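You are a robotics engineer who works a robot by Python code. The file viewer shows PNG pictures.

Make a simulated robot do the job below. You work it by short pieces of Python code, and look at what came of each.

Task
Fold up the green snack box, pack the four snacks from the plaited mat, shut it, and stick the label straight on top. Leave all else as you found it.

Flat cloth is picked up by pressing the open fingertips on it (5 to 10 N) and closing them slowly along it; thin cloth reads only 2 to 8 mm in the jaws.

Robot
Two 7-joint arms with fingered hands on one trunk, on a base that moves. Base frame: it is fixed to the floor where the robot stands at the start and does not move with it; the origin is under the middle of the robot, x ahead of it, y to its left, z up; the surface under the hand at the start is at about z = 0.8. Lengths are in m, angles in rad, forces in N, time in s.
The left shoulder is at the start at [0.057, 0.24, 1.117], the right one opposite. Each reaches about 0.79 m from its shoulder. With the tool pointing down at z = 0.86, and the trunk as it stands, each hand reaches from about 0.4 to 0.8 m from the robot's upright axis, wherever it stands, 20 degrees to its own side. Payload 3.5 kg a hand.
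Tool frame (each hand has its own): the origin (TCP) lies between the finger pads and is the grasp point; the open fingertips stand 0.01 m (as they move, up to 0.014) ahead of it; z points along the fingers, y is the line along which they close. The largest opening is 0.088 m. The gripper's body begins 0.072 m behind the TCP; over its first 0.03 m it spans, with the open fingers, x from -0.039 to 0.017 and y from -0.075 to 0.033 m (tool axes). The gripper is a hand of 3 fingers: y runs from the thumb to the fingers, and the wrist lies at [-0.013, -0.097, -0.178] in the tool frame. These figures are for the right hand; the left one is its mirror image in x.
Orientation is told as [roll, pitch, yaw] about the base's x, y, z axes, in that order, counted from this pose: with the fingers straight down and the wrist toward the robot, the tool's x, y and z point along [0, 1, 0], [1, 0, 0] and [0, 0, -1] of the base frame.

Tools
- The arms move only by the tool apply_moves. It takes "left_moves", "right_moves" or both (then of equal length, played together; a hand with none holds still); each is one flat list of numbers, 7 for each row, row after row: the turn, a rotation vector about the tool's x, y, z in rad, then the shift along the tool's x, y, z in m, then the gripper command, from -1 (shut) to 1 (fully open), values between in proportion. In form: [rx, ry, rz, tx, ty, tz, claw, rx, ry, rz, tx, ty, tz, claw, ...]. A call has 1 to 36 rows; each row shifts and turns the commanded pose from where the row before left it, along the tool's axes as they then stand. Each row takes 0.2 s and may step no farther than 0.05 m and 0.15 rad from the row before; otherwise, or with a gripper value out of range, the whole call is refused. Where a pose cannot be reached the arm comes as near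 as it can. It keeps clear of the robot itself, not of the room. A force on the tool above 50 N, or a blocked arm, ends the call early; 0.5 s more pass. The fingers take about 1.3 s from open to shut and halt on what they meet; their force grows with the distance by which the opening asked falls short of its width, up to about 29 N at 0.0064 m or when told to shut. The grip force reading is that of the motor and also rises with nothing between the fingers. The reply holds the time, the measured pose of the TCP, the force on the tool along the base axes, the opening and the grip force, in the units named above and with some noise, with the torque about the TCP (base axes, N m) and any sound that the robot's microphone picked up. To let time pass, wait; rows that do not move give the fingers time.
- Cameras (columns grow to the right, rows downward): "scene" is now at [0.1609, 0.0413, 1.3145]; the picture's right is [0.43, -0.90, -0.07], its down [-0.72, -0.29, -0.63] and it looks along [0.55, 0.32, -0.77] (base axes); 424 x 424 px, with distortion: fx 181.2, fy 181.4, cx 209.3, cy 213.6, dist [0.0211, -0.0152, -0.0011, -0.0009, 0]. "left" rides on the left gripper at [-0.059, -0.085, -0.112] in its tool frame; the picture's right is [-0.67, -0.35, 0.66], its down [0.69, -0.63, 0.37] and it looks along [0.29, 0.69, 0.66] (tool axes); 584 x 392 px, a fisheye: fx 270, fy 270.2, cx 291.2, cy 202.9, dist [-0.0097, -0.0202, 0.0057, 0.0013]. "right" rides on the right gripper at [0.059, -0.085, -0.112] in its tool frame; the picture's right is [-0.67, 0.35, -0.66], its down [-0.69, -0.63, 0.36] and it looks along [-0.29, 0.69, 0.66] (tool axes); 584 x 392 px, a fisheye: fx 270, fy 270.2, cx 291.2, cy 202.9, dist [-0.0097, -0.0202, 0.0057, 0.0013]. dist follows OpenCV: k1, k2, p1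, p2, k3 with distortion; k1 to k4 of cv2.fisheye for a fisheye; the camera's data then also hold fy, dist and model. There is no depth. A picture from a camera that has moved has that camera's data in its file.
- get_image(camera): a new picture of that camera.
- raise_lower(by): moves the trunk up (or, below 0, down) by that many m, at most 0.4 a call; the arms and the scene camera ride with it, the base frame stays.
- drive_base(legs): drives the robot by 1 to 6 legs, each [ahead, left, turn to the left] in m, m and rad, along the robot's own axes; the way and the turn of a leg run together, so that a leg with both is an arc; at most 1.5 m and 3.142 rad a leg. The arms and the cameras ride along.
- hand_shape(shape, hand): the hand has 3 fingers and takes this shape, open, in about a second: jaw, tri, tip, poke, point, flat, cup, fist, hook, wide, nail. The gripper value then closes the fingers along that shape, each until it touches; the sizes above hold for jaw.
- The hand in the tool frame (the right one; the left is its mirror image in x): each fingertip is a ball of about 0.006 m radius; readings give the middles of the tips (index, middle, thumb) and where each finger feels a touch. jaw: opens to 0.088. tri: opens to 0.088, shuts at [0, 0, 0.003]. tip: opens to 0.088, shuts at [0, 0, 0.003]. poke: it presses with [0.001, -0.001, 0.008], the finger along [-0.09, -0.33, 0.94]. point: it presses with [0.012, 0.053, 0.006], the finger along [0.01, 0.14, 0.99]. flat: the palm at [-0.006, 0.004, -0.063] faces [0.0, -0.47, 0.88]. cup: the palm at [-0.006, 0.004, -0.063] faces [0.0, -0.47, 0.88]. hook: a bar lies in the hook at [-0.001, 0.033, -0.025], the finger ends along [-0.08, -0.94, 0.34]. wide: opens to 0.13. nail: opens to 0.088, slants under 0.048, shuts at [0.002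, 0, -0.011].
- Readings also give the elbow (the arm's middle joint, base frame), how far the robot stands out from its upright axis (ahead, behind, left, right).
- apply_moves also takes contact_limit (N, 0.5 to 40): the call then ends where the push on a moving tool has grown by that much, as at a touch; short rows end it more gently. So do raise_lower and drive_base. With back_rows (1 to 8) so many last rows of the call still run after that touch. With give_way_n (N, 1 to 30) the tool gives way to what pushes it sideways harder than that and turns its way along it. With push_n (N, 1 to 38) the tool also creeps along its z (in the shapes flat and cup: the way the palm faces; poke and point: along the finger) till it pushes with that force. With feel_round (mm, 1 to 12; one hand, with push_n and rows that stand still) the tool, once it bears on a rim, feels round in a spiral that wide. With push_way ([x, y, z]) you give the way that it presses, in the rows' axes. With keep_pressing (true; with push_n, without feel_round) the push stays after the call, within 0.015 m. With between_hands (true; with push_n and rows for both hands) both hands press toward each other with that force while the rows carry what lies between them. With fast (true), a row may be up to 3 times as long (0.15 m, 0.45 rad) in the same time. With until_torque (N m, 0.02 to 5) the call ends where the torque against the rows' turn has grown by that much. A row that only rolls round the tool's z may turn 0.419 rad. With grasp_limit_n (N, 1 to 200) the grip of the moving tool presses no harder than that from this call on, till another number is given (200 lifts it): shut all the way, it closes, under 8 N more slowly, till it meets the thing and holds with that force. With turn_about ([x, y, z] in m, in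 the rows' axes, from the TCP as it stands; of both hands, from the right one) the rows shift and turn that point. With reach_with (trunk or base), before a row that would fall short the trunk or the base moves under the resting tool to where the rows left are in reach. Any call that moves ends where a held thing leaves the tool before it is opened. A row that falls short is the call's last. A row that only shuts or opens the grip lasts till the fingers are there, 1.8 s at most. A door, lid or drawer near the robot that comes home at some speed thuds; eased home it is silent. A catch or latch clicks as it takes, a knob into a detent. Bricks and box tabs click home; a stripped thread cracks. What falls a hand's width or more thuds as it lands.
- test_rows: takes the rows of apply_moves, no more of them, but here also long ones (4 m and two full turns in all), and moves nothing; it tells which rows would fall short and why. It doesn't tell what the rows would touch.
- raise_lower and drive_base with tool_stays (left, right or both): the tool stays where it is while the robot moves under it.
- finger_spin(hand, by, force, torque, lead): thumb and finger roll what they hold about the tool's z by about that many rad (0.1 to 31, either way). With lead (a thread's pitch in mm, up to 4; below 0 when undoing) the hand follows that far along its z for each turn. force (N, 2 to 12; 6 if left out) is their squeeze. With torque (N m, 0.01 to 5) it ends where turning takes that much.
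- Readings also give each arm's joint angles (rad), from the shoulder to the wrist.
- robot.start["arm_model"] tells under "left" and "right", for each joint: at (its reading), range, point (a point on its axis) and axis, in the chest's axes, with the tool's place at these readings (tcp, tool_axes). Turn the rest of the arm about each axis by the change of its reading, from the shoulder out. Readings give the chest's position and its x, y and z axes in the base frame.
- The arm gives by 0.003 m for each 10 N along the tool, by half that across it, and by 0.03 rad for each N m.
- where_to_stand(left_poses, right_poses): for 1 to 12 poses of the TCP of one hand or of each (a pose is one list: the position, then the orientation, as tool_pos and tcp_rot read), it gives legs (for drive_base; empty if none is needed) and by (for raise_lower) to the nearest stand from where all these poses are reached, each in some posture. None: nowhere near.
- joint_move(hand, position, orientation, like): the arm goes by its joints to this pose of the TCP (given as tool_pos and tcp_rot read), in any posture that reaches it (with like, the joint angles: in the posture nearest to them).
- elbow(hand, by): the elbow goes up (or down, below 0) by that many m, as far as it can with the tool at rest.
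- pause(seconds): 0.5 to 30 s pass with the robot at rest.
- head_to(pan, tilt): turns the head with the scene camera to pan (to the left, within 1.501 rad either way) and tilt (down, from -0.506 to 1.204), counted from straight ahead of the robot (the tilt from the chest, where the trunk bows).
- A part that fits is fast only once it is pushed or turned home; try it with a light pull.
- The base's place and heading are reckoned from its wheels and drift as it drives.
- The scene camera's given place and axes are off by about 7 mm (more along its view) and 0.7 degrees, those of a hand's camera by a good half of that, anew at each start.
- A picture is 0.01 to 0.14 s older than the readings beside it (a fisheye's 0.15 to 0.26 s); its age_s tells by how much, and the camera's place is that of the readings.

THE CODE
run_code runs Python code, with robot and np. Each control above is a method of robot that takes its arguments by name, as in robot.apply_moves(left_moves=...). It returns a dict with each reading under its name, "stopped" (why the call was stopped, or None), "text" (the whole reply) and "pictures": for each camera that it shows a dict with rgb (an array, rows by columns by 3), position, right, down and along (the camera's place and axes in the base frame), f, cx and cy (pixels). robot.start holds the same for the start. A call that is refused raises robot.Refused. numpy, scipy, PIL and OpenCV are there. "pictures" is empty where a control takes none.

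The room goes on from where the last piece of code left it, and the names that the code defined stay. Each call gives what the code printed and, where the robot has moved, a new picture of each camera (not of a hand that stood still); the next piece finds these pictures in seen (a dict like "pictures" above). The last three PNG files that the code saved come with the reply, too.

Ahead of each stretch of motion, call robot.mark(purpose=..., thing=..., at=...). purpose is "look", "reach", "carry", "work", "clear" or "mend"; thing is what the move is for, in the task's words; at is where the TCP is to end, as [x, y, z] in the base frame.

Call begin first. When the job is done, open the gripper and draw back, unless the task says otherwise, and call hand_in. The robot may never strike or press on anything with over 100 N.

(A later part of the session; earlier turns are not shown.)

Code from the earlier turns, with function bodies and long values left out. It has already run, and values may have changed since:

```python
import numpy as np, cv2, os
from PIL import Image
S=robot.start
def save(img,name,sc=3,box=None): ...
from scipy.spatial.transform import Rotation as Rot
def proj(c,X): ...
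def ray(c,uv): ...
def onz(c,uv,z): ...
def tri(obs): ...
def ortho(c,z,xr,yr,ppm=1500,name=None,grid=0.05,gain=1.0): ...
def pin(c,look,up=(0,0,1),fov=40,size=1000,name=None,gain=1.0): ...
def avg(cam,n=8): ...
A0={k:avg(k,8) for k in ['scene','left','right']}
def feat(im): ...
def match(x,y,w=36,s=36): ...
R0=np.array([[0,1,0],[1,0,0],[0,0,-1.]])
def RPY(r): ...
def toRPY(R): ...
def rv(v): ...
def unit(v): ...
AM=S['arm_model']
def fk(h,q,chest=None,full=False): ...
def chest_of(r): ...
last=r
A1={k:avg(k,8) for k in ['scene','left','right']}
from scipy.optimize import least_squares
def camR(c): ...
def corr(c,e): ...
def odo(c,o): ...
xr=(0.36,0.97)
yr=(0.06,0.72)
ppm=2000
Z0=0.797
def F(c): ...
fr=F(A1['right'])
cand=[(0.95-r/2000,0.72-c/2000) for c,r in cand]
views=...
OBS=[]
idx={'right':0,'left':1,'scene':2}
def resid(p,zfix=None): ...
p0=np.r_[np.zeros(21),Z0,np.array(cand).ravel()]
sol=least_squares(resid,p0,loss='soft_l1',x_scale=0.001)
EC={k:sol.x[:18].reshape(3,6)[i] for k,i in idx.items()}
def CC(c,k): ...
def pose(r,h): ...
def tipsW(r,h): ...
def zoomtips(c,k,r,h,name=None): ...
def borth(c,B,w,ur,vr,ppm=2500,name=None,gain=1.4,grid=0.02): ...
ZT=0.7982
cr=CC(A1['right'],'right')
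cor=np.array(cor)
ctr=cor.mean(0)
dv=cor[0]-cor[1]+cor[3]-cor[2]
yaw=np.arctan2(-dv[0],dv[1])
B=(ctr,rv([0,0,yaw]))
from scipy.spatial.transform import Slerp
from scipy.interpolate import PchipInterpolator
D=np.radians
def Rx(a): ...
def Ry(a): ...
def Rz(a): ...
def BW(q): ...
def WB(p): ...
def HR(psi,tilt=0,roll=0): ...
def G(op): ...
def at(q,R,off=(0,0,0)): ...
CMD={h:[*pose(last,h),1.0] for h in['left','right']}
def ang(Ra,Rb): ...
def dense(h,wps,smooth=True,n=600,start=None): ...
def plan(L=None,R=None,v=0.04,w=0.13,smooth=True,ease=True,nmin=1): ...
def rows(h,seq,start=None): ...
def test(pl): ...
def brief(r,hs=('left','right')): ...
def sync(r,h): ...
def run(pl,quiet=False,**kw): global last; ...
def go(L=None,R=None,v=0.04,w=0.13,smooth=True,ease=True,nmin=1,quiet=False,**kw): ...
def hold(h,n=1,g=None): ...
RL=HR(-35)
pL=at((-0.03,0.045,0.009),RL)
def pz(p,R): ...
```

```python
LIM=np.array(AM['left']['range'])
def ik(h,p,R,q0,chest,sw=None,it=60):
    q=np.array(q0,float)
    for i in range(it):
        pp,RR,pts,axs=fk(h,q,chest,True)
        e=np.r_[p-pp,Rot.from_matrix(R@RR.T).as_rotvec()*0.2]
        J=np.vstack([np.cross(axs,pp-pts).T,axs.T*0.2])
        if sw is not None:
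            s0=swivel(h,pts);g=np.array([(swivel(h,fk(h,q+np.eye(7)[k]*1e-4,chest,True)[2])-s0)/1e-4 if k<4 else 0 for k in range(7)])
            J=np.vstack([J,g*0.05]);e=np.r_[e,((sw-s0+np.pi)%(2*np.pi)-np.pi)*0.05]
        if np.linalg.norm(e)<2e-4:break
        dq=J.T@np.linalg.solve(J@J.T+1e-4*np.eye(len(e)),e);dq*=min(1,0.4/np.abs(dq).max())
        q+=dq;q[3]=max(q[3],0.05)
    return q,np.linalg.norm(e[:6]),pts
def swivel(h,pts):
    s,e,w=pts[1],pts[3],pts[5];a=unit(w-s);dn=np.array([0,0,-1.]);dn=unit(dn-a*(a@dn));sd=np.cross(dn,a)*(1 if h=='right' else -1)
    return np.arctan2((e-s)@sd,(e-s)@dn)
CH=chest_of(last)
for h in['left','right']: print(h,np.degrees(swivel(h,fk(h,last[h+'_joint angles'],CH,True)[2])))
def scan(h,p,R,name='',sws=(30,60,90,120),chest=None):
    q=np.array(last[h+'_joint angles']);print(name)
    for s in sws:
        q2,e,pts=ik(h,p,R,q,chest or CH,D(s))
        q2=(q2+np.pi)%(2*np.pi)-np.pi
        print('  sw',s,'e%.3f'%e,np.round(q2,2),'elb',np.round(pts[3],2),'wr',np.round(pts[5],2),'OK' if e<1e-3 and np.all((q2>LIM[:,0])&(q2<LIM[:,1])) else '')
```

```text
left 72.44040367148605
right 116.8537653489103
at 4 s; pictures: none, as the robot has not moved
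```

```python
for nm,R_,q,off in [('back scoop',HR(50,20),(0.165,-0.143,0.006),(0,-0.02,-0.008)),
  ('back scoop -4cm',HR(50,20),(0.125,-0.143,0.006),(0,-0.02,-0.008)),
  ('back lifted',B[1]@Ry(-55)@B[1].T@HR(50,20),(0.03,-0.12,0.09),(0,-0.04,0)),
  ('front scoop',HR(0,15),(-0.14,-0.05,0.006),(0,-0.02,-0.008)),
  ('front scoop30',HR(30,15),(-0.14,-0.05,0.006),(0,-0.02,-0.008)),
  ('side scoop',HR(90,15),(0,-0.25,0.006),(0,-0.02,-0.008)),
  ('side roll',HR(90,0),(0,-0.105,0.03),(0,0,0)),
  ('palm up side',HR(-90,-50),(0.16,-0.14,0.006),(0,0.05,0)),
  ('snack 0',HR(0,0),(-0.1,-0.45,0.02),(0,0,0)),
  ('snack 90',HR(90,0),(-0.1,-0.45,0.02),(0,0,0)),
  ]:
    scan('right',at(q,R_,off),R_,nm)
for nm,R_,q,off in [('hold back',HR(-35),(-0.03,0.045,0.009),(0,0,0)),('hold',HR(-90),(0,0.03,0.009),(0,0,0)),('side scoop',HR(-90,15),(0,0.25,0.006),(0,-0.02,-0.008))]:
    scan('left',at(q,R_,off),R_,'L '+nm)
```

```text
back scoop
  sw 30 e0.000 [ 1.15  0.3  -0.24  0.59 -2.07  1.04  1.74] elb [0.41 0.11 0.98] wr [0.69 0.14 0.94] OK
  sw 60 e0.000 [ 1.21  0.43 -0.75  0.6  -1.51  0.85  1.79] elb [0.42 0.09 1.  ] wr [0.69 0.14 0.94] OK
  sw 90 e0.000 [ 1.34  0.51 -1.28  0.6  -0.85  0.69  1.69] elb [0.43 0.08 1.03] wr [0.69 0.14 0.94] OK
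  sw 120 e0.000 [ 1.49  0.52 -1.81  0.61 -2.91 -0.63 -1.4 ] elb [0.44 0.09 1.06] wr [0.69 0.14 0.94] 
back scoop -4cm
  sw 30 e0.000 [ 0.94  0.35 -0.24  1.01 -2.24  1.1   1.96] elb [0.37 0.08 0.93] wr [0.65 0.14 0.94] OK
  sw 60 e0.000 [ 1.04  0.56 -0.72  1.01 -1.73  0.79  2.11] elb [0.39 0.03 0.97] wr [0.65 0.14 0.94] OK
  sw 90 e0.000 [ 1.25  0.7  -1.26  1.02 -1.06  0.5   2.02] elb [0.41 0.02 1.03] wr [0.65 0.14 0.94] OK
  sw 120 e0.000 [ 1.51  0.71 -1.83  1.02 -2.88 -0.38 -1.58] elb [0.43 0.03 1.09] wr [0.65 0.14 0.94] 
back lifted
  sw 30 e0.000 [ 0.39  0.41 -0.33  1.88 -1.94  0.36  1.61] elb [0.23 0.02 0.85] wr [0.47 0.16 0.92] OK
  sw 60 e0.000 [ 0.59  0.77 -0.71  1.89  1.99  0.15 -1.92] elb [ 0.28 -0.05  0.92] wr [0.47 0.16 0.92] OK
  sw 90 e0.000 [ 0.99  1.   -1.27  1.91  1.69  0.65 -1.57] elb [ 0.34 -0.08  1.02] wr [0.47 0.16 0.92] OK
  sw 120 e0.000 [ 1.51  0.99 -1.95  1.91  1.65  1.15 -1.51] elb [ 0.4  -0.04  1.11] wr [0.47 0.16 0.92] OK
front scoop
  sw 30 e0.000 [ 0.46  0.36 -0.92  2.22  2.18  1.94 -2.79] elb [0.24 0.05 0.84] wr [0.33 0.3  0.95] OK
  sw 60 e0.000 [ 0.86  0.58 -1.27  2.23  2.33  2.1  -2.39] elb [0.34 0.02 0.92] wr [0.33 0.3  0.95] OK
  sw 90 e0.000 [ 1.33  0.62 -1.7   2.24  2.59  2.08 -1.88] elb [0.42 0.04 1.03] wr [0.33 0.3  0.95] OK
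  sw 120 e0.000 [ 1.76  0.47 -2.09  2.23  2.9   1.9  -1.31] elb [0.45 0.12 1.13] wr [0.33 0.3  0.95] 
front scoop30
  sw 30 e0.000 [ 0.35  0.43 -0.7   2.25  2.85  1.43 -3.13] elb [0.21 0.02 0.84] wr [0.35 0.25 0.95] 
  sw 60 e0.000 [ 0.71  0.73 -1.07  2.27  2.86  1.36 -2.57] elb [ 0.3  -0.03  0.92] wr [0.35 0.25 0.95] OK
  sw 90 e0.000 [ 1.2   0.85 -1.59  2.27  2.81  1.31 -2.01] elb [ 0.38 -0.03  1.03] wr [0.35 0.25 0.95] OK
  sw 120 e0.000 [ 1.69  0.72 -2.09  2.27  2.74  1.31 -1.46] elb [0.43 0.04 1.13] wr [0.35 0.25 0.95] OK
side scoop
  sw 30 e0.000 [ 0.78  0.51 -0.05  1.15 -2.43  2.09  1.  ] elb [0.34 0.01 0.92] wr [0.62 0.02 0.95] OK
  sw 60 e0.000 [ 0.86  0.77 -0.52  1.16 -1.79  1.68  1.19] elb [ 0.34 -0.04  0.97] wr [0.62 0.02 0.95] OK
  sw 90 e0.000 [ 1.09  0.97 -1.09  1.17 -1.19  1.35  1.16] elb [ 0.36 -0.06  1.03] wr [0.62 0.02 0.95] OK
  sw 120 e0.000 [ 1.43  1.01 -1.76  1.17 -3.06 -1.16 -1.58] elb [ 0.39 -0.05  1.1 ] wr [0.62 0.02 0.95] 
side roll
  sw 30 e0.000 [ 0.89  0.35 -0.28  1.4  -2.68  2.03  1.45] elb [0.36 0.07 0.92] wr [0.61 0.19 1.01] OK
  sw 60 e0.000 [ 1.04  0.64 -0.72  1.41 -2.08  1.57  1.74] elb [0.38 0.01 0.98] wr [0.61 0.19 1.01] OK
  sw 90 e0.000 [ 1.33  0.83 -1.26  1.42 -1.51  1.13  1.84] elb [ 0.41 -0.01  1.06] wr [0.61 0.19 1.01] OK
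  sw 120 e0.000 [ 1.7   0.83 -1.86  1.42 -0.82  0.79  1.64] elb [0.43 0.02 1.15] wr [0.61 0.19 1.01] OK
palm up side
  sw 30 e0.072 [ 1.56  0.2  -1.3   0.19 -1.86  1.68 -1.99] elb [0.43 0.2  1.07] wr [0.71 0.25 1.01] 
  sw 60 e0.043 [ 1.59  0.21 -0.15  0.11 -2.98  1.62 -1.96] elb [0.44 0.18 1.11] wr [0.72 0.2  1.06] 
  sw 90 e0.045 [ 1.78  0.32 -2.62  0.39 -0.4   1.31 -1.84] elb [0.45 0.17 1.13] wr [0.72 0.19 1.04] 
  sw 120 e0.054 [ 1.66  0.26 -2.75  0.14 -0.33  1.51 -1.92] elb [0.44 0.16 1.09] wr [0.72 0.18 1.03] 
snack 0
  sw 30 e0.000 [ 0.2   0.57  0.44  1.92 -2.99  1.79  2.41] elb [ 0.17 -0.04  0.87] wr [ 0.42 -0.09  1.  ] 
  sw 60 e0.000 [ 0.06  0.97  0.18  1.92 -2.61  1.37  2.89] elb [ 0.14 -0.13  0.95] wr [ 0.42 -0.09  1.  ] OK
  sw 90 e0.000 [ 0.05  1.38 -0.13  1.91 -2.34  0.92 -2.96] elb [ 0.15 -0.17  1.05] wr [ 0.42 -0.09  1.  ] OK
  sw 120 e0.000 [ 0.76  1.75 -1.15  1.95 -2.31  0.47 -2.41] elb [ 0.2  -0.17  1.16] wr [ 0.42 -0.09  1.  ] OK
snack 90
  sw 30 e0.000 [0.58 0.74 0.33 1.24 3.1  2.83 0.19] elb [ 0.27 -0.07  0.93] wr [ 0.54 -0.17  1.  ] 
  sw 60 e0.000 [ 0.54  1.03 -0.08  1.24 -2.25  2.17  0.74] elb [ 0.25 -0.12  0.98] wr [ 0.54 -0.17  1.  ] OK
  sw 90 e0.000 [ 0.68  1.31 -0.63  1.25 -1.6   1.74  0.88] elb [ 0.26 -0.14  1.06] wr [ 0.54 -0.17  1.  ] OK
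  sw 120 e0.000 [ 1.21  1.46 -1.54  1.27 -1.01  1.43  0.78] elb [ 0.28 -0.14  1.13] wr [ 0.54 -0.17  1.  ] OK
L hold back
  sw 30 e0.000 [ 0.6   0.34 -0.48  1.94  0.94 -1.77  0.82] elb [0.28 0.67 0.86] wr [0.47 0.49 0.99] OK
  sw 60 e0.000 [ 0.85  0.68 -0.85  1.96  1.01 -1.5   1.11] elb [0.34 0.74 0.94] wr [0.47 0.49 0.99] OK
  sw 90 e0.000 [ 1.26  0.87 -1.37  1.97  0.98 -1.17  1.4 ] elb [0.39 0.76 1.05] wr [0.47 0.49 0.98] OK
  sw 120 e0.000 [ 1.74  0.83 -1.95  1.97  0.81 -0.84  1.79] elb [0.42 0.71 1.16] wr [0.47 0.49 0.98] OK
L hold
  sw 30 e0.000 [ 0.83  0.31 -0.35  1.48  1.62 -1.84 -0.25] elb [0.34 0.65 0.9 ] wr [0.58 0.51 0.99] OK
  sw 60 e0.000 [ 1.    0.6  -0.78  1.49  1.79 -1.4  -0.3 ] elb [0.37 0.71 0.97] wr [0.58 0.51 0.99] OK
  sw 90 e0.000 [ 1.31  0.78 -1.3   1.5   2.01 -0.95 -0.45] elb [0.4  0.73 1.05] wr [0.58 0.51 0.99] OK
  sw 120 e0.000 [ 1.69  0.78 -1.88  1.5   2.51 -0.56 -0.85] elb [0.43 0.7  1.14] wr [0.58 0.51 0.99] OK
L side scoop
  sw 30 e0.000 [ 0.58  0.55  0.07  1.41  2.11 -2.05 -0.6 ] elb [0.28 0.74 0.89] wr [0.56 0.75 0.95] OK
  sw 60 e0.000 [ 0.63  0.87 -0.35  1.41  2.28 -1.58 -0.84] elb [0.28 0.81 0.95] wr [0.56 0.76 0.95] OK
  sw 90 e0.000 [ 0.87  1.14 -0.92  1.42  2.6  -1.19 -1.15] elb [0.3  0.84 1.03] wr [0.56 0.75 0.95] OK
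  sw 120 e0.000 [ 1.35  1.23 -1.71  1.43  3.14 -0.95 -1.61] elb [0.34 0.83 1.11] wr [0.56 0.76 0.95]
at 4 s; pictures: none, as the robot has not moved
```

```python
RS=HR(50,15);pS=at((0.158,-0.15,0.10),RS,(0,-0.02,-0.008))
q0=np.array(last['right_joint angles'])
for sw in (60,75,90):
    qg,e,pts=ik('right',pS,RS,[1.21,0.43,-0.75,0.6,1.63,-0.85,-1.35],CH,D(sw));print(sw,qg,e,pts[3],pts[5])
qg,e,pts=ik('right',pS,RS,[1.21,0.43,-0.75,0.6,1.63,-0.85,-1.35],CH,D(75))
for t in np.linspace(0,1,11):
    p,R,pts,_=fk('right',q0+(qg-q0)*t,CH,True);line=CMD['right'][0]+(pS-CMD['right'][0])*t
    print(round(t,1),p,'dev',round(np.linalg.norm(p-line),3),'z',R[:,2],'wr',pts[5],'cam',p+R@[.059,-.085,-.112])
```

```text
60 [ 1.2693  0.5754 -0.7092  0.903   1.8437 -1.0436 -0.4126] 2.958663504551125e-05 [0.42   0.0492 1.0325] [0.6901 0.1468 1.0424]
75 [ 1.352   0.6513 -0.9722  0.9078  2.0461 -0.9025 -0.4724] 1.5765125675093944e-05 [0.4242 0.0388 1.0573] [0.69   0.1468 1.0424]
90 [ 1.4548  0.7027 -1.2473  0.9121  2.2896 -0.7699 -0.5763] 3.659910732781057e-05 [0.4286 0.0351 1.0844] [0.69   0.1468 1.0424]
0.0 [0.4619 0.3864 1.0262] dev 0.003 z [ 0.0018  0.0003 -1.0001] wr [0.3648 0.373  1.2039] cam [0.3764 0.4448 1.1381]
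0.1 [0.4218 0.4232 1.013 ] dev 0.086 z [-0.3896  0.2247 -0.8932] wr [0.4011 0.3775 1.2096] cam [0.3973 0.4612 1.1586]
0.2 [0.3945 0.4739 1.0404] dev 0.174 z [-0.6346  0.5209 -0.5711] wr [0.4397 0.3759 1.2123] cam [0.4365 0.4707 1.187 ]
0.3 [0.4065 0.5224 1.1014] dev 0.253 z [-0.6112  0.7838 -0.1105] wr [0.4797 0.368  1.2109] cam [0.4961 0.4647 1.2105]
0.4 [0.4706 0.5474 1.1707] dev 0.308 z [-0.293   0.8994  0.3246] wr [0.5201 0.3536 1.2046] cam [0.5679 0.4387 1.2149]
0.5 [0.5763 0.5338 1.2147] dev 0.33 z [0.213  0.8066 0.5514] wr [0.5596 0.3327 1.1927] cam [0.6354 0.3951 1.1916]
0.6 [0.6925 0.4814 1.208 ] dev 0.314 z [0.702  0.5417 0.4623] wr [0.5967 0.3057 1.1747] cam [0.6817 0.3436 1.1436]
0.7 [0.7818 0.4073 1.147 ] dev 0.261 z [0.9691 0.2301 0.0891] wr [0.6299 0.2728 1.1503] cam [0.6984 0.2963 1.0841]
0.8 [0.8196 0.3366 1.0524] dev 0.183 z [ 0.9138  0.0239 -0.4057] wr [0.6576 0.2348 1.1198] cam [0.6893 0.2605 1.0306]
0.9 [0.8054 0.289  0.9586] dev 0.091 z [ 0.5864  0.0202 -0.8099] wr [0.6781 0.1924 1.0836] cam [0.6677 0.2352 0.9958]
1.0 [0.7601 0.2682 0.8956] dev 0.0 z [ 0.1493  0.2115 -0.966 ] wr [0.69   0.1468 1.0424] cam [0.6478 0.2115 0.9818]
at 4 s; pictures: none, as the robot has not moved
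```

```python
robot.mark(purpose="reach",thing="green snack box: back wall",at=[float(x) for x in pS])
r=robot.hand_shape(shape="nail",hand="right")
try:
    r=robot.joint_move(hand="right",position=[float(x) for x in pS],orientation=[float(x) for x in toRPY(RS)],like=[float(x) for x in qg])
    last=r;CMD['right']=[pS.copy(),RS.copy(),1.0];brief(r)
    print(r['chest position'])
except robot.Refused as e: print('refused',e)
```

```text
t 10.4 stopped: None {}
  left tcpB [-0.0943  0.4171  0.1722] err [ 0.  -0.1  0.1] 0.0 F [ 0.3 -0.8 -0.1] open 0.0877 0.1 elbow [0.0919, 0.8974, 1.0604]
    tipsB [[-0.045, 0.4081, 0.1708], [-0.043, 0.4224, 0.1691], [-0.1437, 0.421, 0.1712]] q [-0.229, 1.321, 0.646, 2.222, 1.726, -1.559, 0.909]
  right tcpB [ 0.1715 -0.1328  0.0987] err [-0.3  0.8  1.3] 0.004 F [-0.5  0.8 -0.5] open 0.0862 0.0 elbow [0.4212, 0.0316, 1.0583]
    tipsB [[0.2023, -0.0966, 0.1091], [0.1686, -0.1478, 0.1356], [0.1404, -0.1694, 0.0841]] q [1.351, 0.668, -0.984, 0.942, 2.033, -0.888, -0.449]
[0.0861, 0.3648, 1.1224]
at 10 s; pictures: scene, right
```

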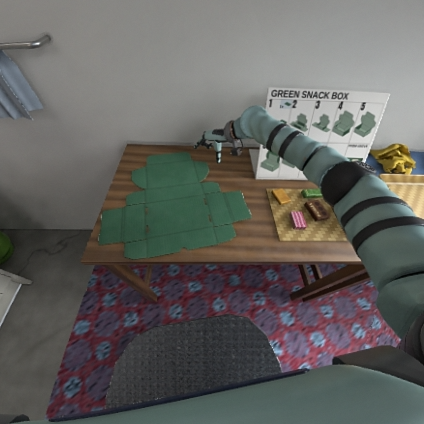

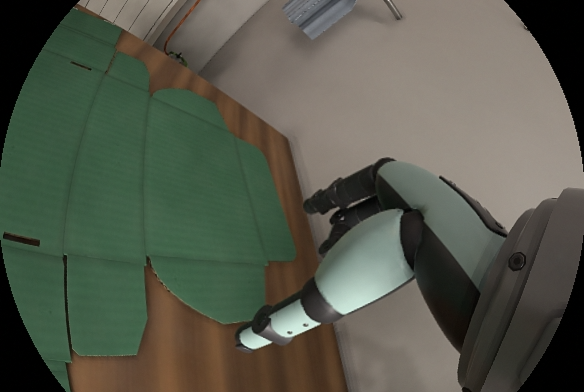

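```python
DB=[]
def snap(tag,cams=('scene','left','right'),n=4):
    d={k:avg(k,n) for k in cams};DB.append((tag,d,last));return {k:CC(c,k) for k,c in d.items()}
snap('hoverR',('scene','right'))
pL=at((-0.03,0.045,0.02),RL)
pS2=at((0.156,-0.149,0.035),RS,(0,-0.02,-0.008))
pl=plan(L=[(at((-0.045,0.14,0.09),HR(-28)),HR(-28),0.4),(pL,RL,G(0.05))],R=[(pS2,RS,G(0.034))],v=0.045)
robot.mark(purpose="reach",thing="green snack box: base",at=[float(x) for x in pL])
r=run(pl)
V=snap('hover2')
print(r['right_fingertips'],r['left_fingertips'])
pin(V['left'],tipsW(r,'right')[[0,2]].mean(0),fov=25,size=1000,name='a.png',gain=1.5)
pin(V['right'],tipsW(r,'right')[[0,2]].mean(0),fov=45,size=1000,name='b.png',gain=1.5);
```

```text
t 14.0 stopped: None {}
  left tcpB [-0.0325  0.0439  0.0226] err [-2.4 -1.3  2.6] 0.005 F [ 0.1 -0.  -0.2] open 0.0494 0.0 elbow [0.3374, 0.7411, 0.9401]
    tipsB [[-0.0099, 0.0221, 0.0193], [-0.002, 0.0334, 0.0195], [-0.058, 0.0613, 0.0211]] q [0.853, 0.668, -0.813, 2.004, 1.058, -1.581, 1.134]
  right tcpB [ 0.1702 -0.1337  0.0317] err [ 0.6 -1.  -0.7] 0.003 F [-0.6 -0.3  0.1] open 0.0348 0.1 elbow [0.4136, 0.0489, 1.0268]
    tipsB [[0.1826, -0.1176, 0.0473], [0.1674, -0.1487, 0.0686], [0.1522, -0.1532, 0.0378]] q [1.262, 0.579, -0.948, 0.834, 2.025, -0.827, -0.609]
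   > left joints allow a turn about the tool's z of: [4.887, -1.396]
   > right joints allow a turn about the tool's z of: [0.175, -0.175]
[[0.0009, 0.0236, -0.0099], [-0.0075, -0.0034, -0.0391], [0.0012, -0.0241, -0.0127]] [[-0.0049, 0.031, 0.0032], [0.0089, 0.031, 0.003], [-0.0004, -0.0309, 0.0016]]
at 14 s; pictures: scene, right, left, a.png, b.png
```

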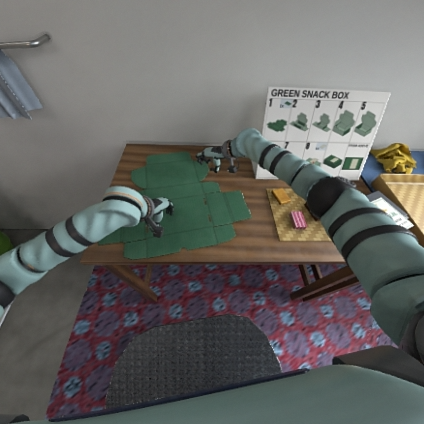

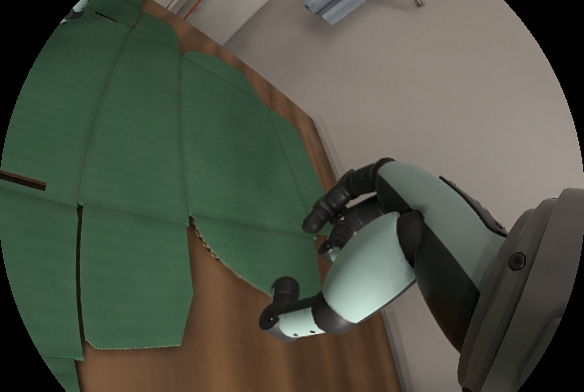

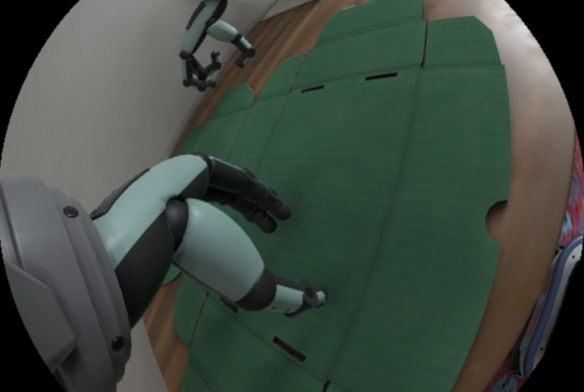

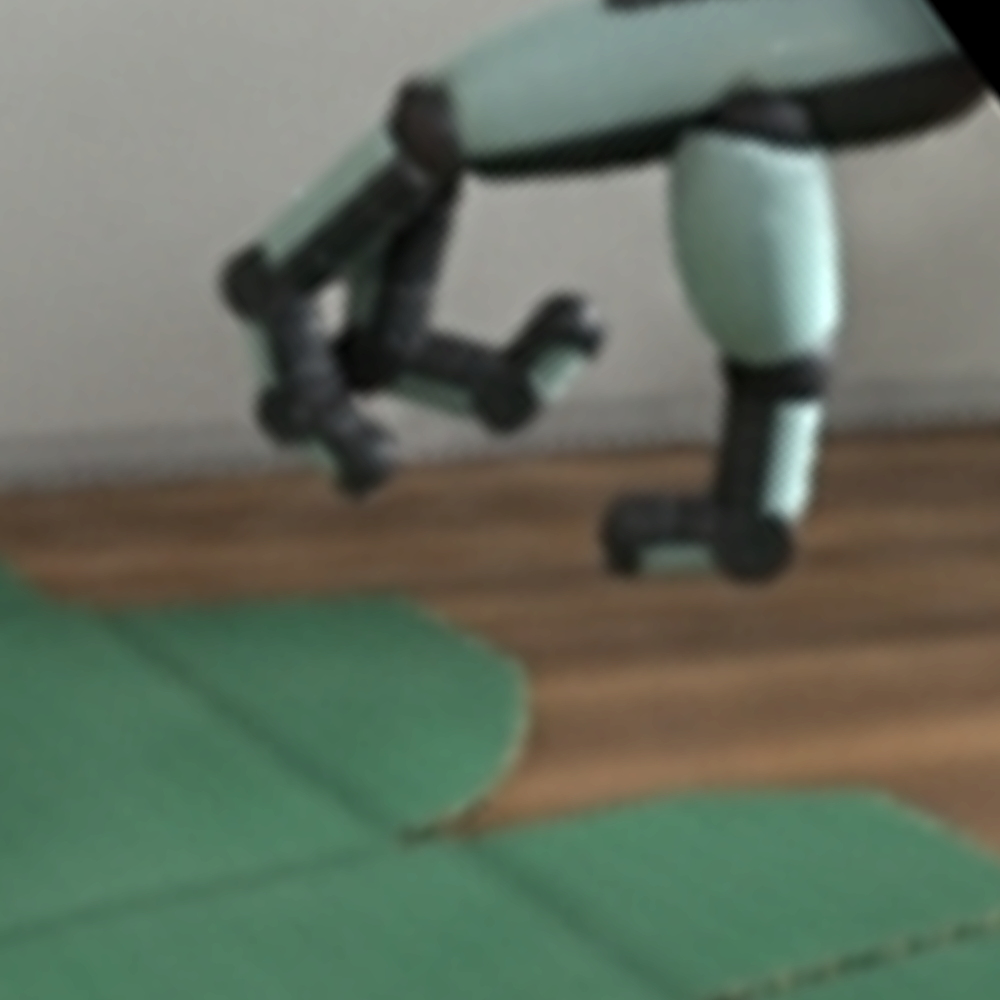

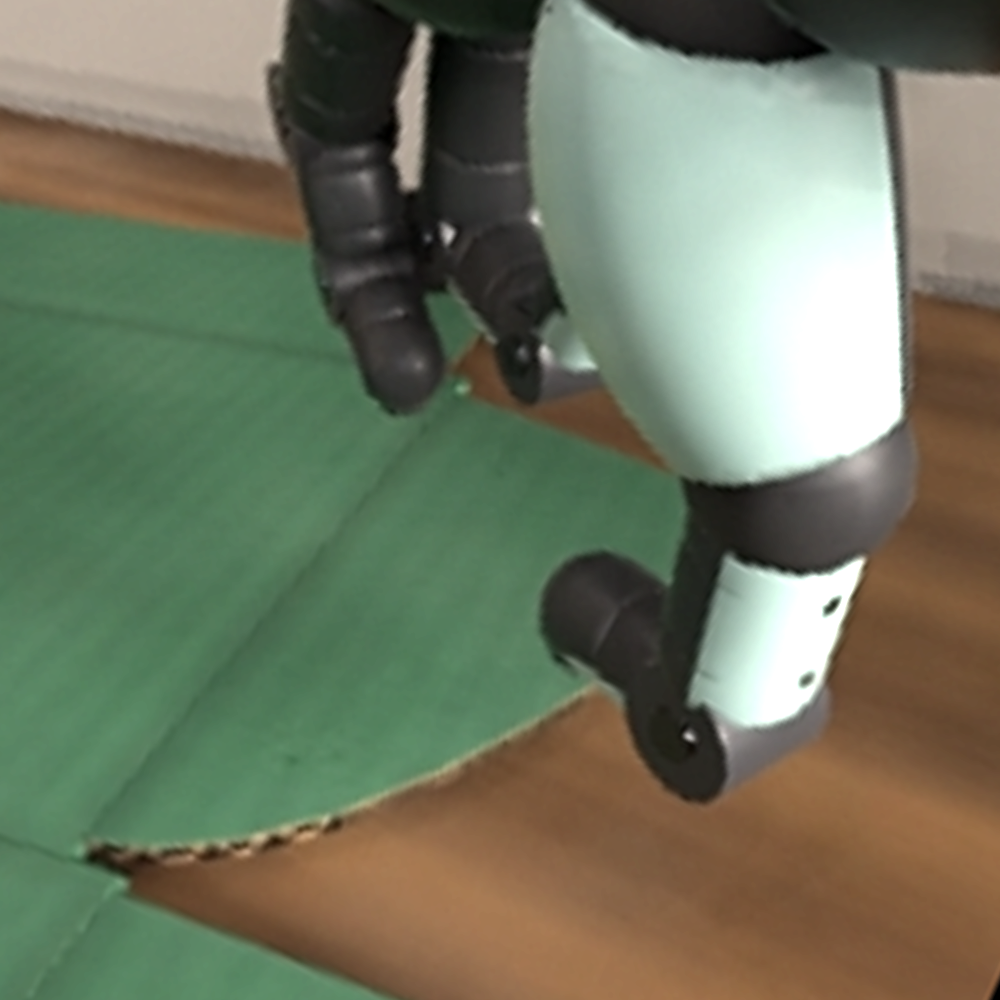

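```python
def toolview(c,p,R,x=0,name=None,yr=(-0.09,0.07),zr=(-0.12,0.02),ppm=6000,gain=1.6,tips=None):
    H=int((zr[1]-zr[0])*ppm);W=int((yr[1]-yr[0])*ppm)
    zs=zr[0]+np.arange(H)/ppm;ys=yr[1]-np.arange(W)/ppm
    X=np.stack([np.full((H,W),x),np.repeat(ys[None],H,0),np.repeat(zs[:,None],W,1)],-1)@R.T+p
    uv=proj(c,X).astype(np.float32);im=np.clip(cv2.remap(c['rgb'],uv[...,0],uv[...,1],cv2.INTER_CUBIC)*gain,0,255).astype(np.uint8)
    for z in np.arange(zr[0],zr[1],0.01):
        cv2.putText(im,'%.2f'%z,(0,int((z-zr[0])*ppm)),0,0.45,(255,255,0),1)
        for y in np.arange(yr[0],yr[1],0.01):
            cv2.drawMarker(im,(int((yr[1]-y)*ppm),int((z-zr[0])*ppm)),(255,255,0),cv2.MARKER_CROSS,6,1)
    for y in np.arange(yr[0],yr[1],0.02): cv2.putText(im,'%.2f'%y,(int((yr[1]-y)*ppm)-15,12),0,0.45,(255,255,0),1)
    for t in (tips or []): cv2.circle(im,(int((yr[1]-t[1])*ppm),int((t[2]-zr[0])*ppm)),int(0.006*ppm),(255,0,0),1)
    if name: Image.fromarray(im).save(name)
    return im
p,R=pose(last,'right')
toolview(V['left'],p,R,0.001,'a.png',tips=last['right_fingertips'])
toolview(V['right'],p,R,0.001,'b.png',yr=(-0.06,0.06),zr=(-0.06,0.02),ppm=9000,tips=last['right_fingertips'])
pl_,Rl_=pose(last,'left');print(DB[-1][1]['left']['position'],pl_+Rl_@[-.059,-.085,-.112])
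for k in['left','right']:
    c=DB[-1][1][k];c0=A1[k];p0,R0_=pose(S,k);p1,R1=pose(last,k)
    print((c['position']-p1)@R1,(A0[k]['position']-p0)@R0_)
```

```text
[0.4384 0.4203 0.933 ] [0.4389 0.4196 0.933 ]
[-0.0587 -0.0858 -0.112 ] [-0.0581 -0.0857 -0.1115]
[ 0.0591 -0.0847 -0.1118] [ 0.0599 -0.0847 -0.1118]
at 14 s; pictures: a.png, b.png
```

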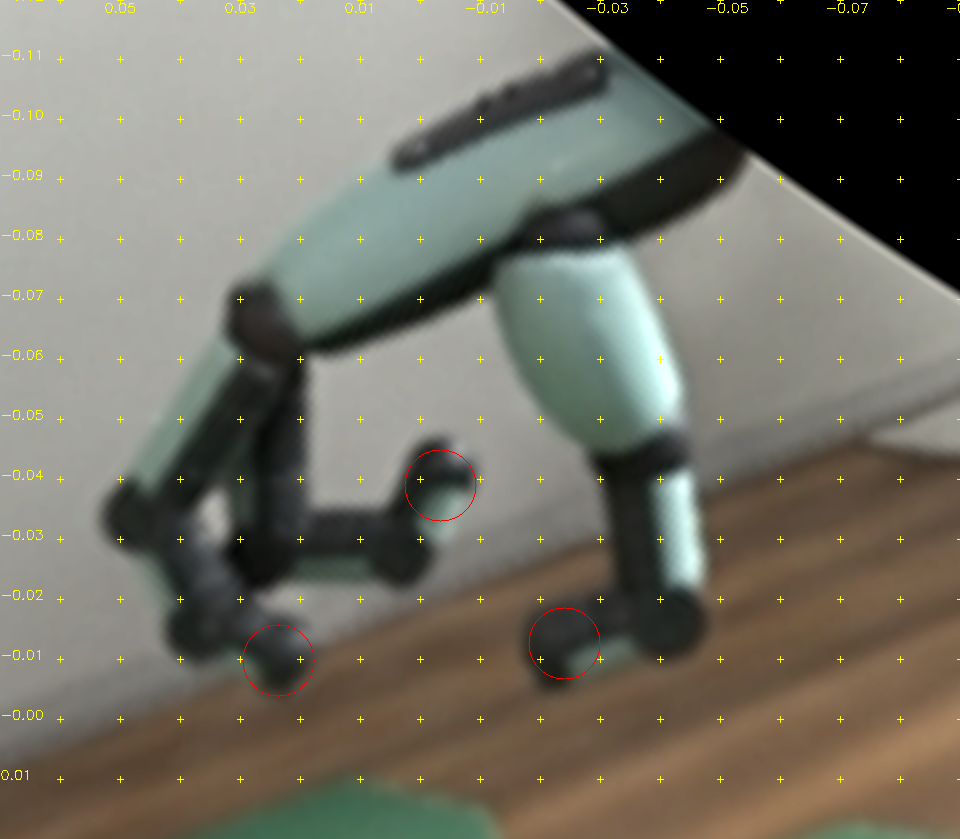

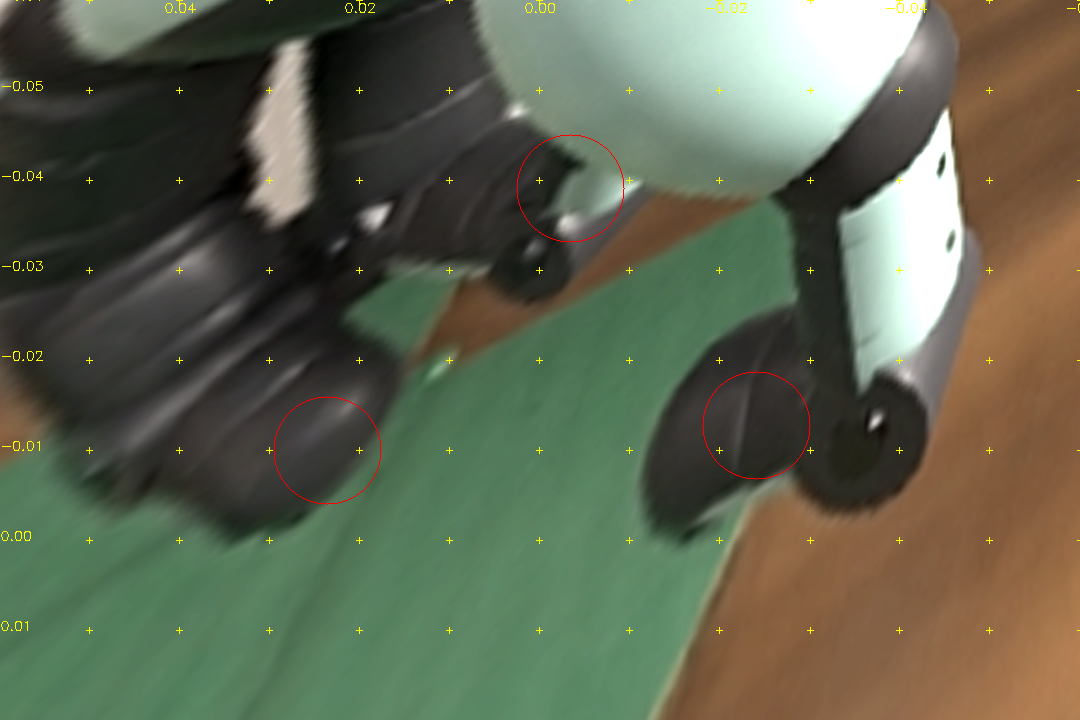

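```python
def press(h,n=8,dz=0.006,keep=True,k=2):
    p,R,g=CMD[h];seq=[(p+[0,0,-dz],R,g)]*(1+k)
    kw=dict(push_n=n,push_way=[float(x) for x in R.T@[0,0,-1.]])
    if keep: kw['keep_pressing']=True
    return run({h:seq},**kw)
robot.mark(purpose="work",thing="green snack box: hold the base",at=[float(x) for x in BW((-0.032,0.044,0.009))])
r=press('left',8,0.008)
print(r['text'])
```

```text
t 15.1 stopped: None {}
  left tcpB [-0.0323  0.0449  0.0136] err [0. 0. 0.] 0.0 F [ 1.7 -0.1 11.2] open 0.0491 0.0 elbow [0.3329, 0.7435, 0.9369]
    tipsB [[-0.0097, 0.0232, 0.0105], [-0.0018, 0.0345, 0.0107], [-0.0579, 0.0622, 0.0119]] q [0.836, 0.663, -0.82, 1.99, 1.023, -1.55, 1.115]
   > left_mean force: [1.25, 0.27, 10.29]
   > left_still pressing with: 8
   > left_touch: [[-0.0074, 0.0326, 0.0096], [0.0088, 0.0309, 0.0099], [-0.0027, -0.0354, 0.0094]]
   > right_mean force: [0.02, -0.24, 0.05]
   > left joints allow a turn about the tool's z of: [4.887, -1.396]
time: 15.1
left_tool_pos: [0.5419, 0.4291, 0.8118]
left_tcp_rot: [0.002, -0.003, -0.525]
left_contact_force: [1.7, 0.0, 11.2]
left_mean force: [1.25, 0.27, 10.29]
left_still pressing with: 8
left_moment: [-0.05, -0.11, 0.02]
left_opening: 0.0491
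left_gripper_force: 0.0
left_shape: jaw
left_fingertips: [[-0.0049, 0.031, 0.0032], [0.0089, 0.031, 0.003], [-0.0004, -0.0309, 0.0016]]
left_touch: [[-0.0074, 0.0326, 0.0096], [0.0088, 0.0309, 0.0099], [-0.0027, -0.0354, 0.0094]]
left_joint angles: [0.836, 0.663, -0.82, 1.99, 1.023, -1.55, 1.115]
left_elbow: [0.3329, 0.7435, 0.9369]
right_tool_pos: [0.7566, 0.2692, 0.8316]
right_tcp_rot: [-0.002, -0.262, 0.953]
right_contact_force: [-0.3, 0.4, 0.3]
right_mean force: [0.02, -0.24, 0.05]
right_moment: [0.01, 0.01, 0.03]
right_opening: 0.0348
right_gripper_force: 0.0
right_shape: nail
right_fingertips: [[0.0009, 0.0236, -0.0099], [-0.0075, -0.0034, -0.0391], [0.0012, -0.0241, -0.0127]]
right_joint angles: [1.262, 0.578, -0.948, 0.833, 2.025, -0.829, -0.609]
right_elbow: [0.4159, 0.0533, 1.0263]
left joints allow a turn about the tool's z of: [4.887, -1.396]
trunk travel left (down, up): [-0.2, 0.255]
robot x, y, heading: [0.0598, 0.3633, 0.005]
stands out: [0.729, 0.237, 0.445, 0.388]
chest position: [0.0852, 0.3635, 1.1218]
chest axes: [[0.9847, 0.006, -0.1741], [-0.0061, 1.0, 0.0002], [0.1741, 0.0009, 0.9847]]
head pan, tilt: [-0.152, 0.801]
at 15 s; pictures: scene, left
```

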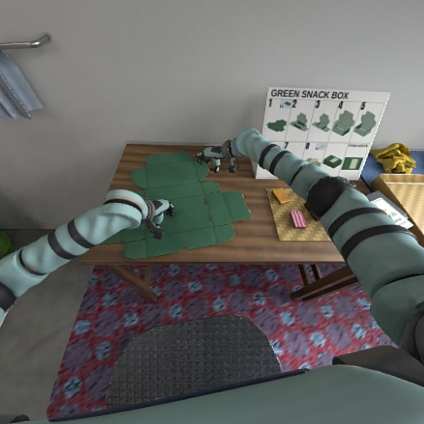

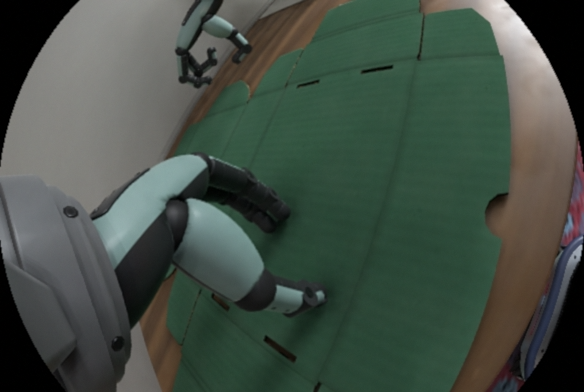

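```python
snap('held',('scene','left'))
ZT=0.802
views=[('right',1,A1['right']),('left',1,A1['left']),('scene',1,A1['scene']),('right',0,A0['right']),('left',0,A0['left']),('scene',0,A0['scene'])]
for tag,d,_ in DB:
    for k,c in d.items(): views.append((k,1,c))
OD=sol.x[18:21].copy()
def vc(v): 
    c=CC(v[2],v[0]);return c if v[1]==1 else odo(c,OD)
half=[(-.07,.11),(.07,.11),(.0365,.103),(-.0365,.103),(-.064,.2455),(.064,.2455),(.118,.1715),(.246,.154),(.136,.098),(-.072,.173),(-.118,.1715),(.072,.173),(.27,.096),(-.135,.1065),(-.131,.149),(.131,.149),(.193,.154),(.325,.088)]
FB=np.array(half+[(u,-v) for u,v in half]+[(-.127,0)])
def ba_run(it=2):
    global EC,OD,Xf
    ur=(-0.19,0.39);vr=(-0.3,0.3);ppm=2000
    for _ in range(it):
        fs=[feat(borth(vc(v),B,0,ur,vr,ppm,grid=0,gain=1.3)) for v in views]
        OBS=[]
        for j,(u,v_) in enumerate(FB):
            r_=int(round((ur[1]-u)*ppm));c_=int(round((vr[1]-v_)*ppm));w=28;s=24
            ref=0 if v_>-0.105 and not (u>0.24 and v_<0) else 3
            t=fs[ref][r_-w:r_+w,c_-w:c_+w]
            for vi,f in enumerate(fs):
                I=f[r_-w-s:r_+w+s,c_-w-s:c_+w+s]
                m=cv2.matchTemplate(I,t,cv2.TM_CCOEFF_NORMED);_,mx,_,loc=cv2.minMaxLoc(m)
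                if mx>0.8 and 0<loc[0]<2*s and 0<loc[1]<2*s:
                    OBS.append((vi,j,proj(vc(views[vi]),BW([u-(loc[1]-s)/ppm,v_-(loc[0]-s)/ppm,0]))))
        X0=np.array([BW([u,v,0])[:2] for u,v in FB])
        byv=[(np.array([o[1] for o in OBS if o[0]==vi]),np.array([o[2] for o in OBS if o[0]==vi])) for vi in range(len(views))]
        def rs(p):
            E=p[:18].reshape(3,6);o=p[18:21];X=np.c_[p[21:].reshape(-1,2),np.full(len(FB),ZT)];res=[]
            for (nm,st,c),(js,uv) in zip(views,byv):
                if len(js)==0: continue
                c=corr(c,E[idx[nm]]);c=c if st==1 else odo(c,o)
                sg=0.3+0.0006*c['f']/np.linalg.norm(X[js]-c['position'],axis=1)
                res.append(((proj(c,X[js])-uv)/sg[:,None]).ravel())
            sg=np.array([[.0025]*3+[.004]*3]*2+[[.004,.004,.007]+[.007]*3])
            return np.concatenate(res+[(E/sg).ravel(),o/.01,((X[:,:2]-X0)/0.03).ravel()])
        s_=least_squares(rs,np.r_[np.concatenate([EC[k] for k in idx]),OD,X0.ravel()],loss='soft_l1',x_scale=0.001)
        EC={k:s_.x[:18].reshape(3,6)[i] for k,i in idx.items()};OD=s_.x[18:21];Xf=s_.x[21:].reshape(-1,2)
        print([len(b[0]) for b in byv],np.sqrt(np.mean(s_.fun[:2*len(OBS)]**2)));print(EC,OD)
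B=(np.r_[B[0][:2],ZT],B[1])
ba_run(2)
cr=CC(A1['right'],'right')
cor=np.array([onz(cr,proj(A1['right'],[0.95-r_/2000,0.72-c_/2000,Z0]),ZT) for c_,r_ in [(463,911),(903,878),(879,592),(442,629)]])
ctr=cor.mean(0);dv=cor[0]-cor[1]+cor[3]-cor[2];yaw=np.arctan2(-dv[0],dv[1]);print(ctr,np.degrees(yaw))
B=(ctr,rv([0,0,yaw]))
borth(CC(DB[1][1]['right'],'right'),B,0,(0.02,0.30),(-0.22,0.05),4000,'a.png')
borth(CC(DB[2][1]['left'],'left'),B,0,(-0.16,0.28),(-0.26,0.16),2500,'b.png');
```

```text
[31, 15, 25, 22, 25, 17, 33, 18, 25, 21, 14, 25, 20] 0.5300674286172906
{'right': array([-0.0024, -0.0025, -0.0004,  0.0011, -0.0017, -0.0044]), 'left': array([ 0.0033,  0.0012, -0.0054, -0.0012,  0.01  , -0.0026]), 'scene': array([ 0.0053,  0.0041, -0.0074,  0.0041,  0.0047, -0.0065])} [ 0.0024 -0.0029  0.0046]
[31, 15, 28, 22, 26, 20, 36, 18, 27, 19, 14, 26, 18] 0.568930846229928
{'right': array([-0.0022, -0.003 ,  0.0002,  0.0012, -0.003 , -0.0051]), 'left': array([ 0.0026,  0.0014, -0.0048, -0.0012,  0.011 , -0.0024]), 'scene': array([ 0.0045,  0.0036, -0.0061,  0.0036,  0.0048, -0.0075])} [ 0.0028 -0.0029  0.0051]
[0.571  0.3893 0.802 ] 4.90174278326971
at 15 s; pictures: a.png, b.png
```

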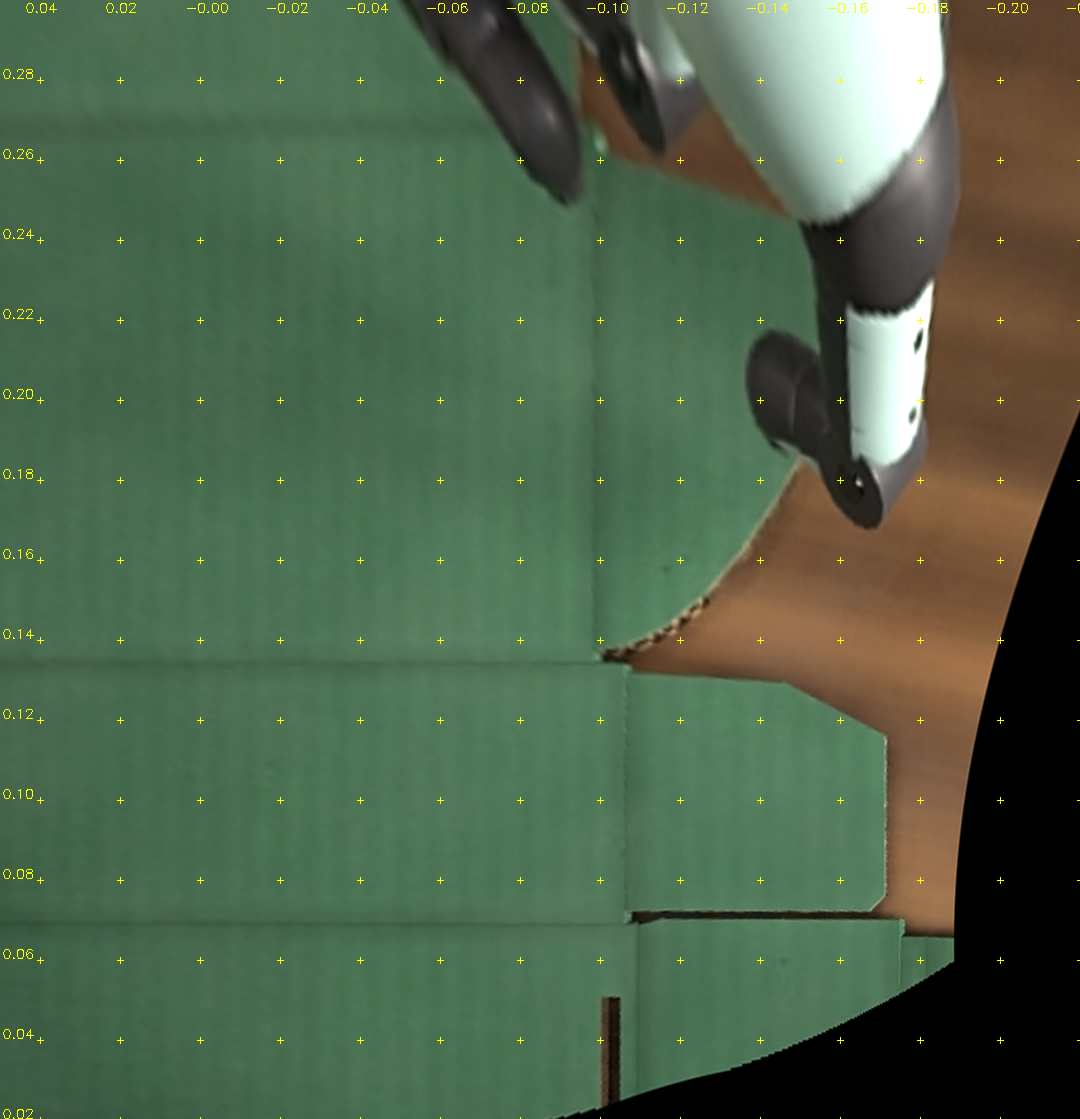

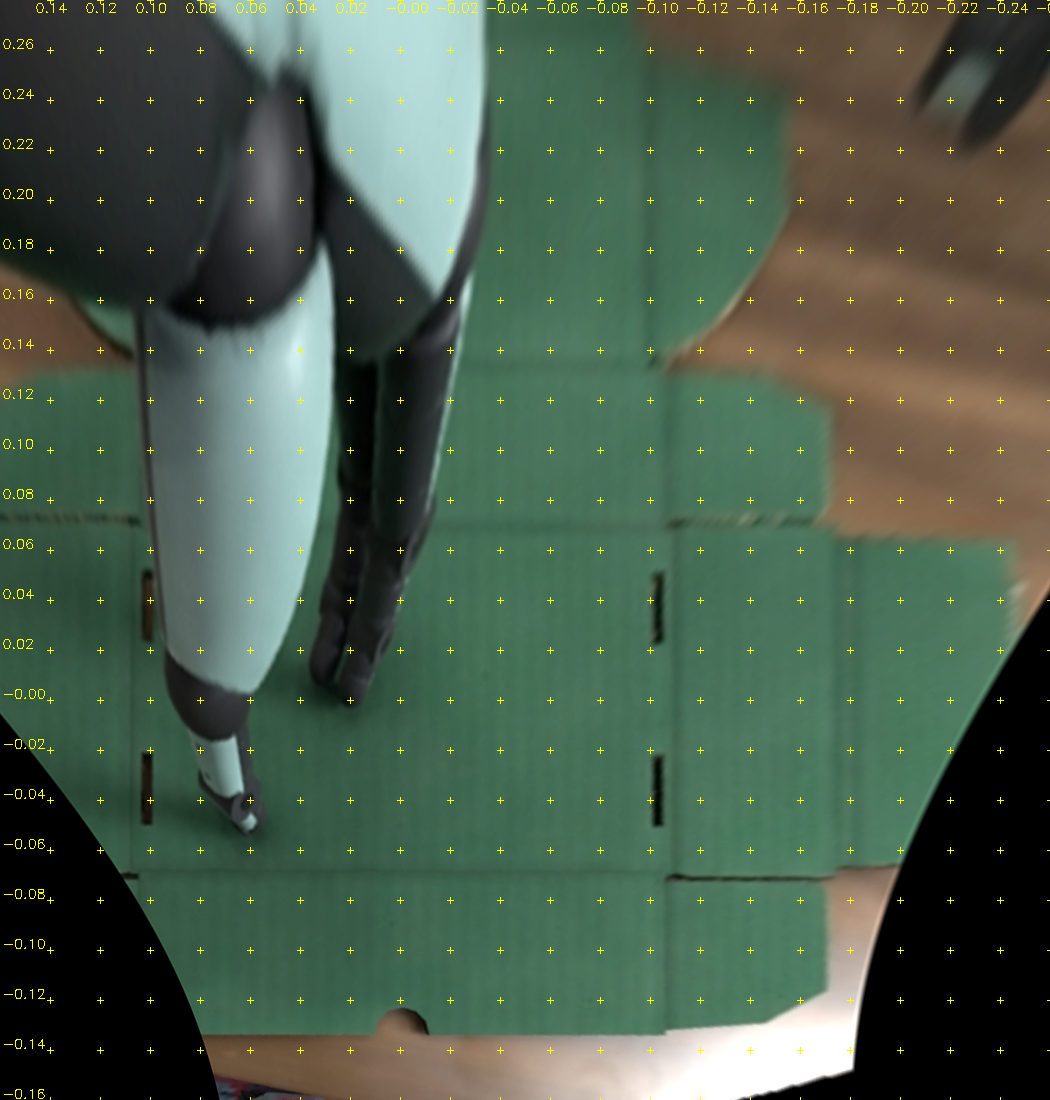

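```python
NAIL=np.array([0.0012,-0.020,-0.005])
sync(last,'right')
RS=HR(47,8);hd=np.array([np.cos(D(47)),np.sin(D(47)),0])
n0=np.array([0.157,-0.1405,0.0])
robot.mark(purpose="reach",thing="green snack box: back wall",at=[float(x) for x in at(n0,RS,NAIL)])
r=go(R=[(at(n0+[0,0,0.001],RS,NAIL),RS,G(0.034))],v=0.012)
p,R,g=CMD['right'];hw=B[1]@hd
robot.mark(purpose="work",thing="green snack box: back wall",at=[float(x) for x in p+hw*0.014])
seq=[(p+[0,0,-.002],R,g)]*3+[(p+[0,0,-.002]+hw*0.0035*k,R,g) for k in range(1,5)]
r=run({'right':seq},push_n=3,push_way=[float(x) for x in R.T@[0,0,-1.]])
print(r.get('right_touch'))
V=snap('scoop1',('left','right'),3)
pin(V['left'],tipsW(r,'right')[2],fov=25,size=900,name='a.png',gain=1.5)
pin(V['right'],tipsW(r,'right')[2],fov=50,size=900,name='b.png',gain=1.5);
```

```text
t 16.6 stopped: None {}
  right tcpB [ 0.1724 -0.1271 -0.0023] err [ 0.6 -0.7 -1.1] 0.008 F [ 0.5 -0.6  1.1] open 0.0348 0.0 elbow [0.4246, 0.0767, 1.024]
    tipsB [[0.1866, -0.1104, 0.0109], [0.172, -0.1389, 0.0359], [0.1541, -0.1451, 0.0068]] q [1.302, 0.499, -1.03, 0.728, 1.95, -0.84, -0.503]
   > left_still pressing with: 8
   > left_touch: [-, [0.0064, 0.03, 0.0102], [-0.0027, -0.0355, 0.0103]]
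   > right joints allow a turn about the tool's z of: [0.175, -0.175]
t 18.5 stopped: None {}
  right tcpB [ 0.1826 -0.1166 -0.0035] err [0. 0. 0.] 0.0 F [-1.7 -1.4  5.2] open 0.0335 0.0 elbow [0.4284, 0.1052, 1.0312]
    tipsB [[0.1969, -0.0999, 0.0096], [0.1822, -0.1283, 0.0347], [0.1644, -0.1358, 0.0037]] q [1.339, 0.408, -0.993, 0.565, 1.983, -0.873, -0.585]
   > left_still pressing with: 8
   > left_touch: [[-0.0077, 0.0267, 0.0095], [0.0071, 0.0278, 0.0097], [-0.0033, -0.0269, 0.0103]]
   > right_touch: [-, -, [-0.0003, -0.0237, -0.0053]]
   > right joints allow a turn about the tool's z of: [0.175, 0.0]
[None, None, [-0.0003, -0.0237, -0.0053]]
at 18 s; pictures: scene, right, left, a.png, b.png
```

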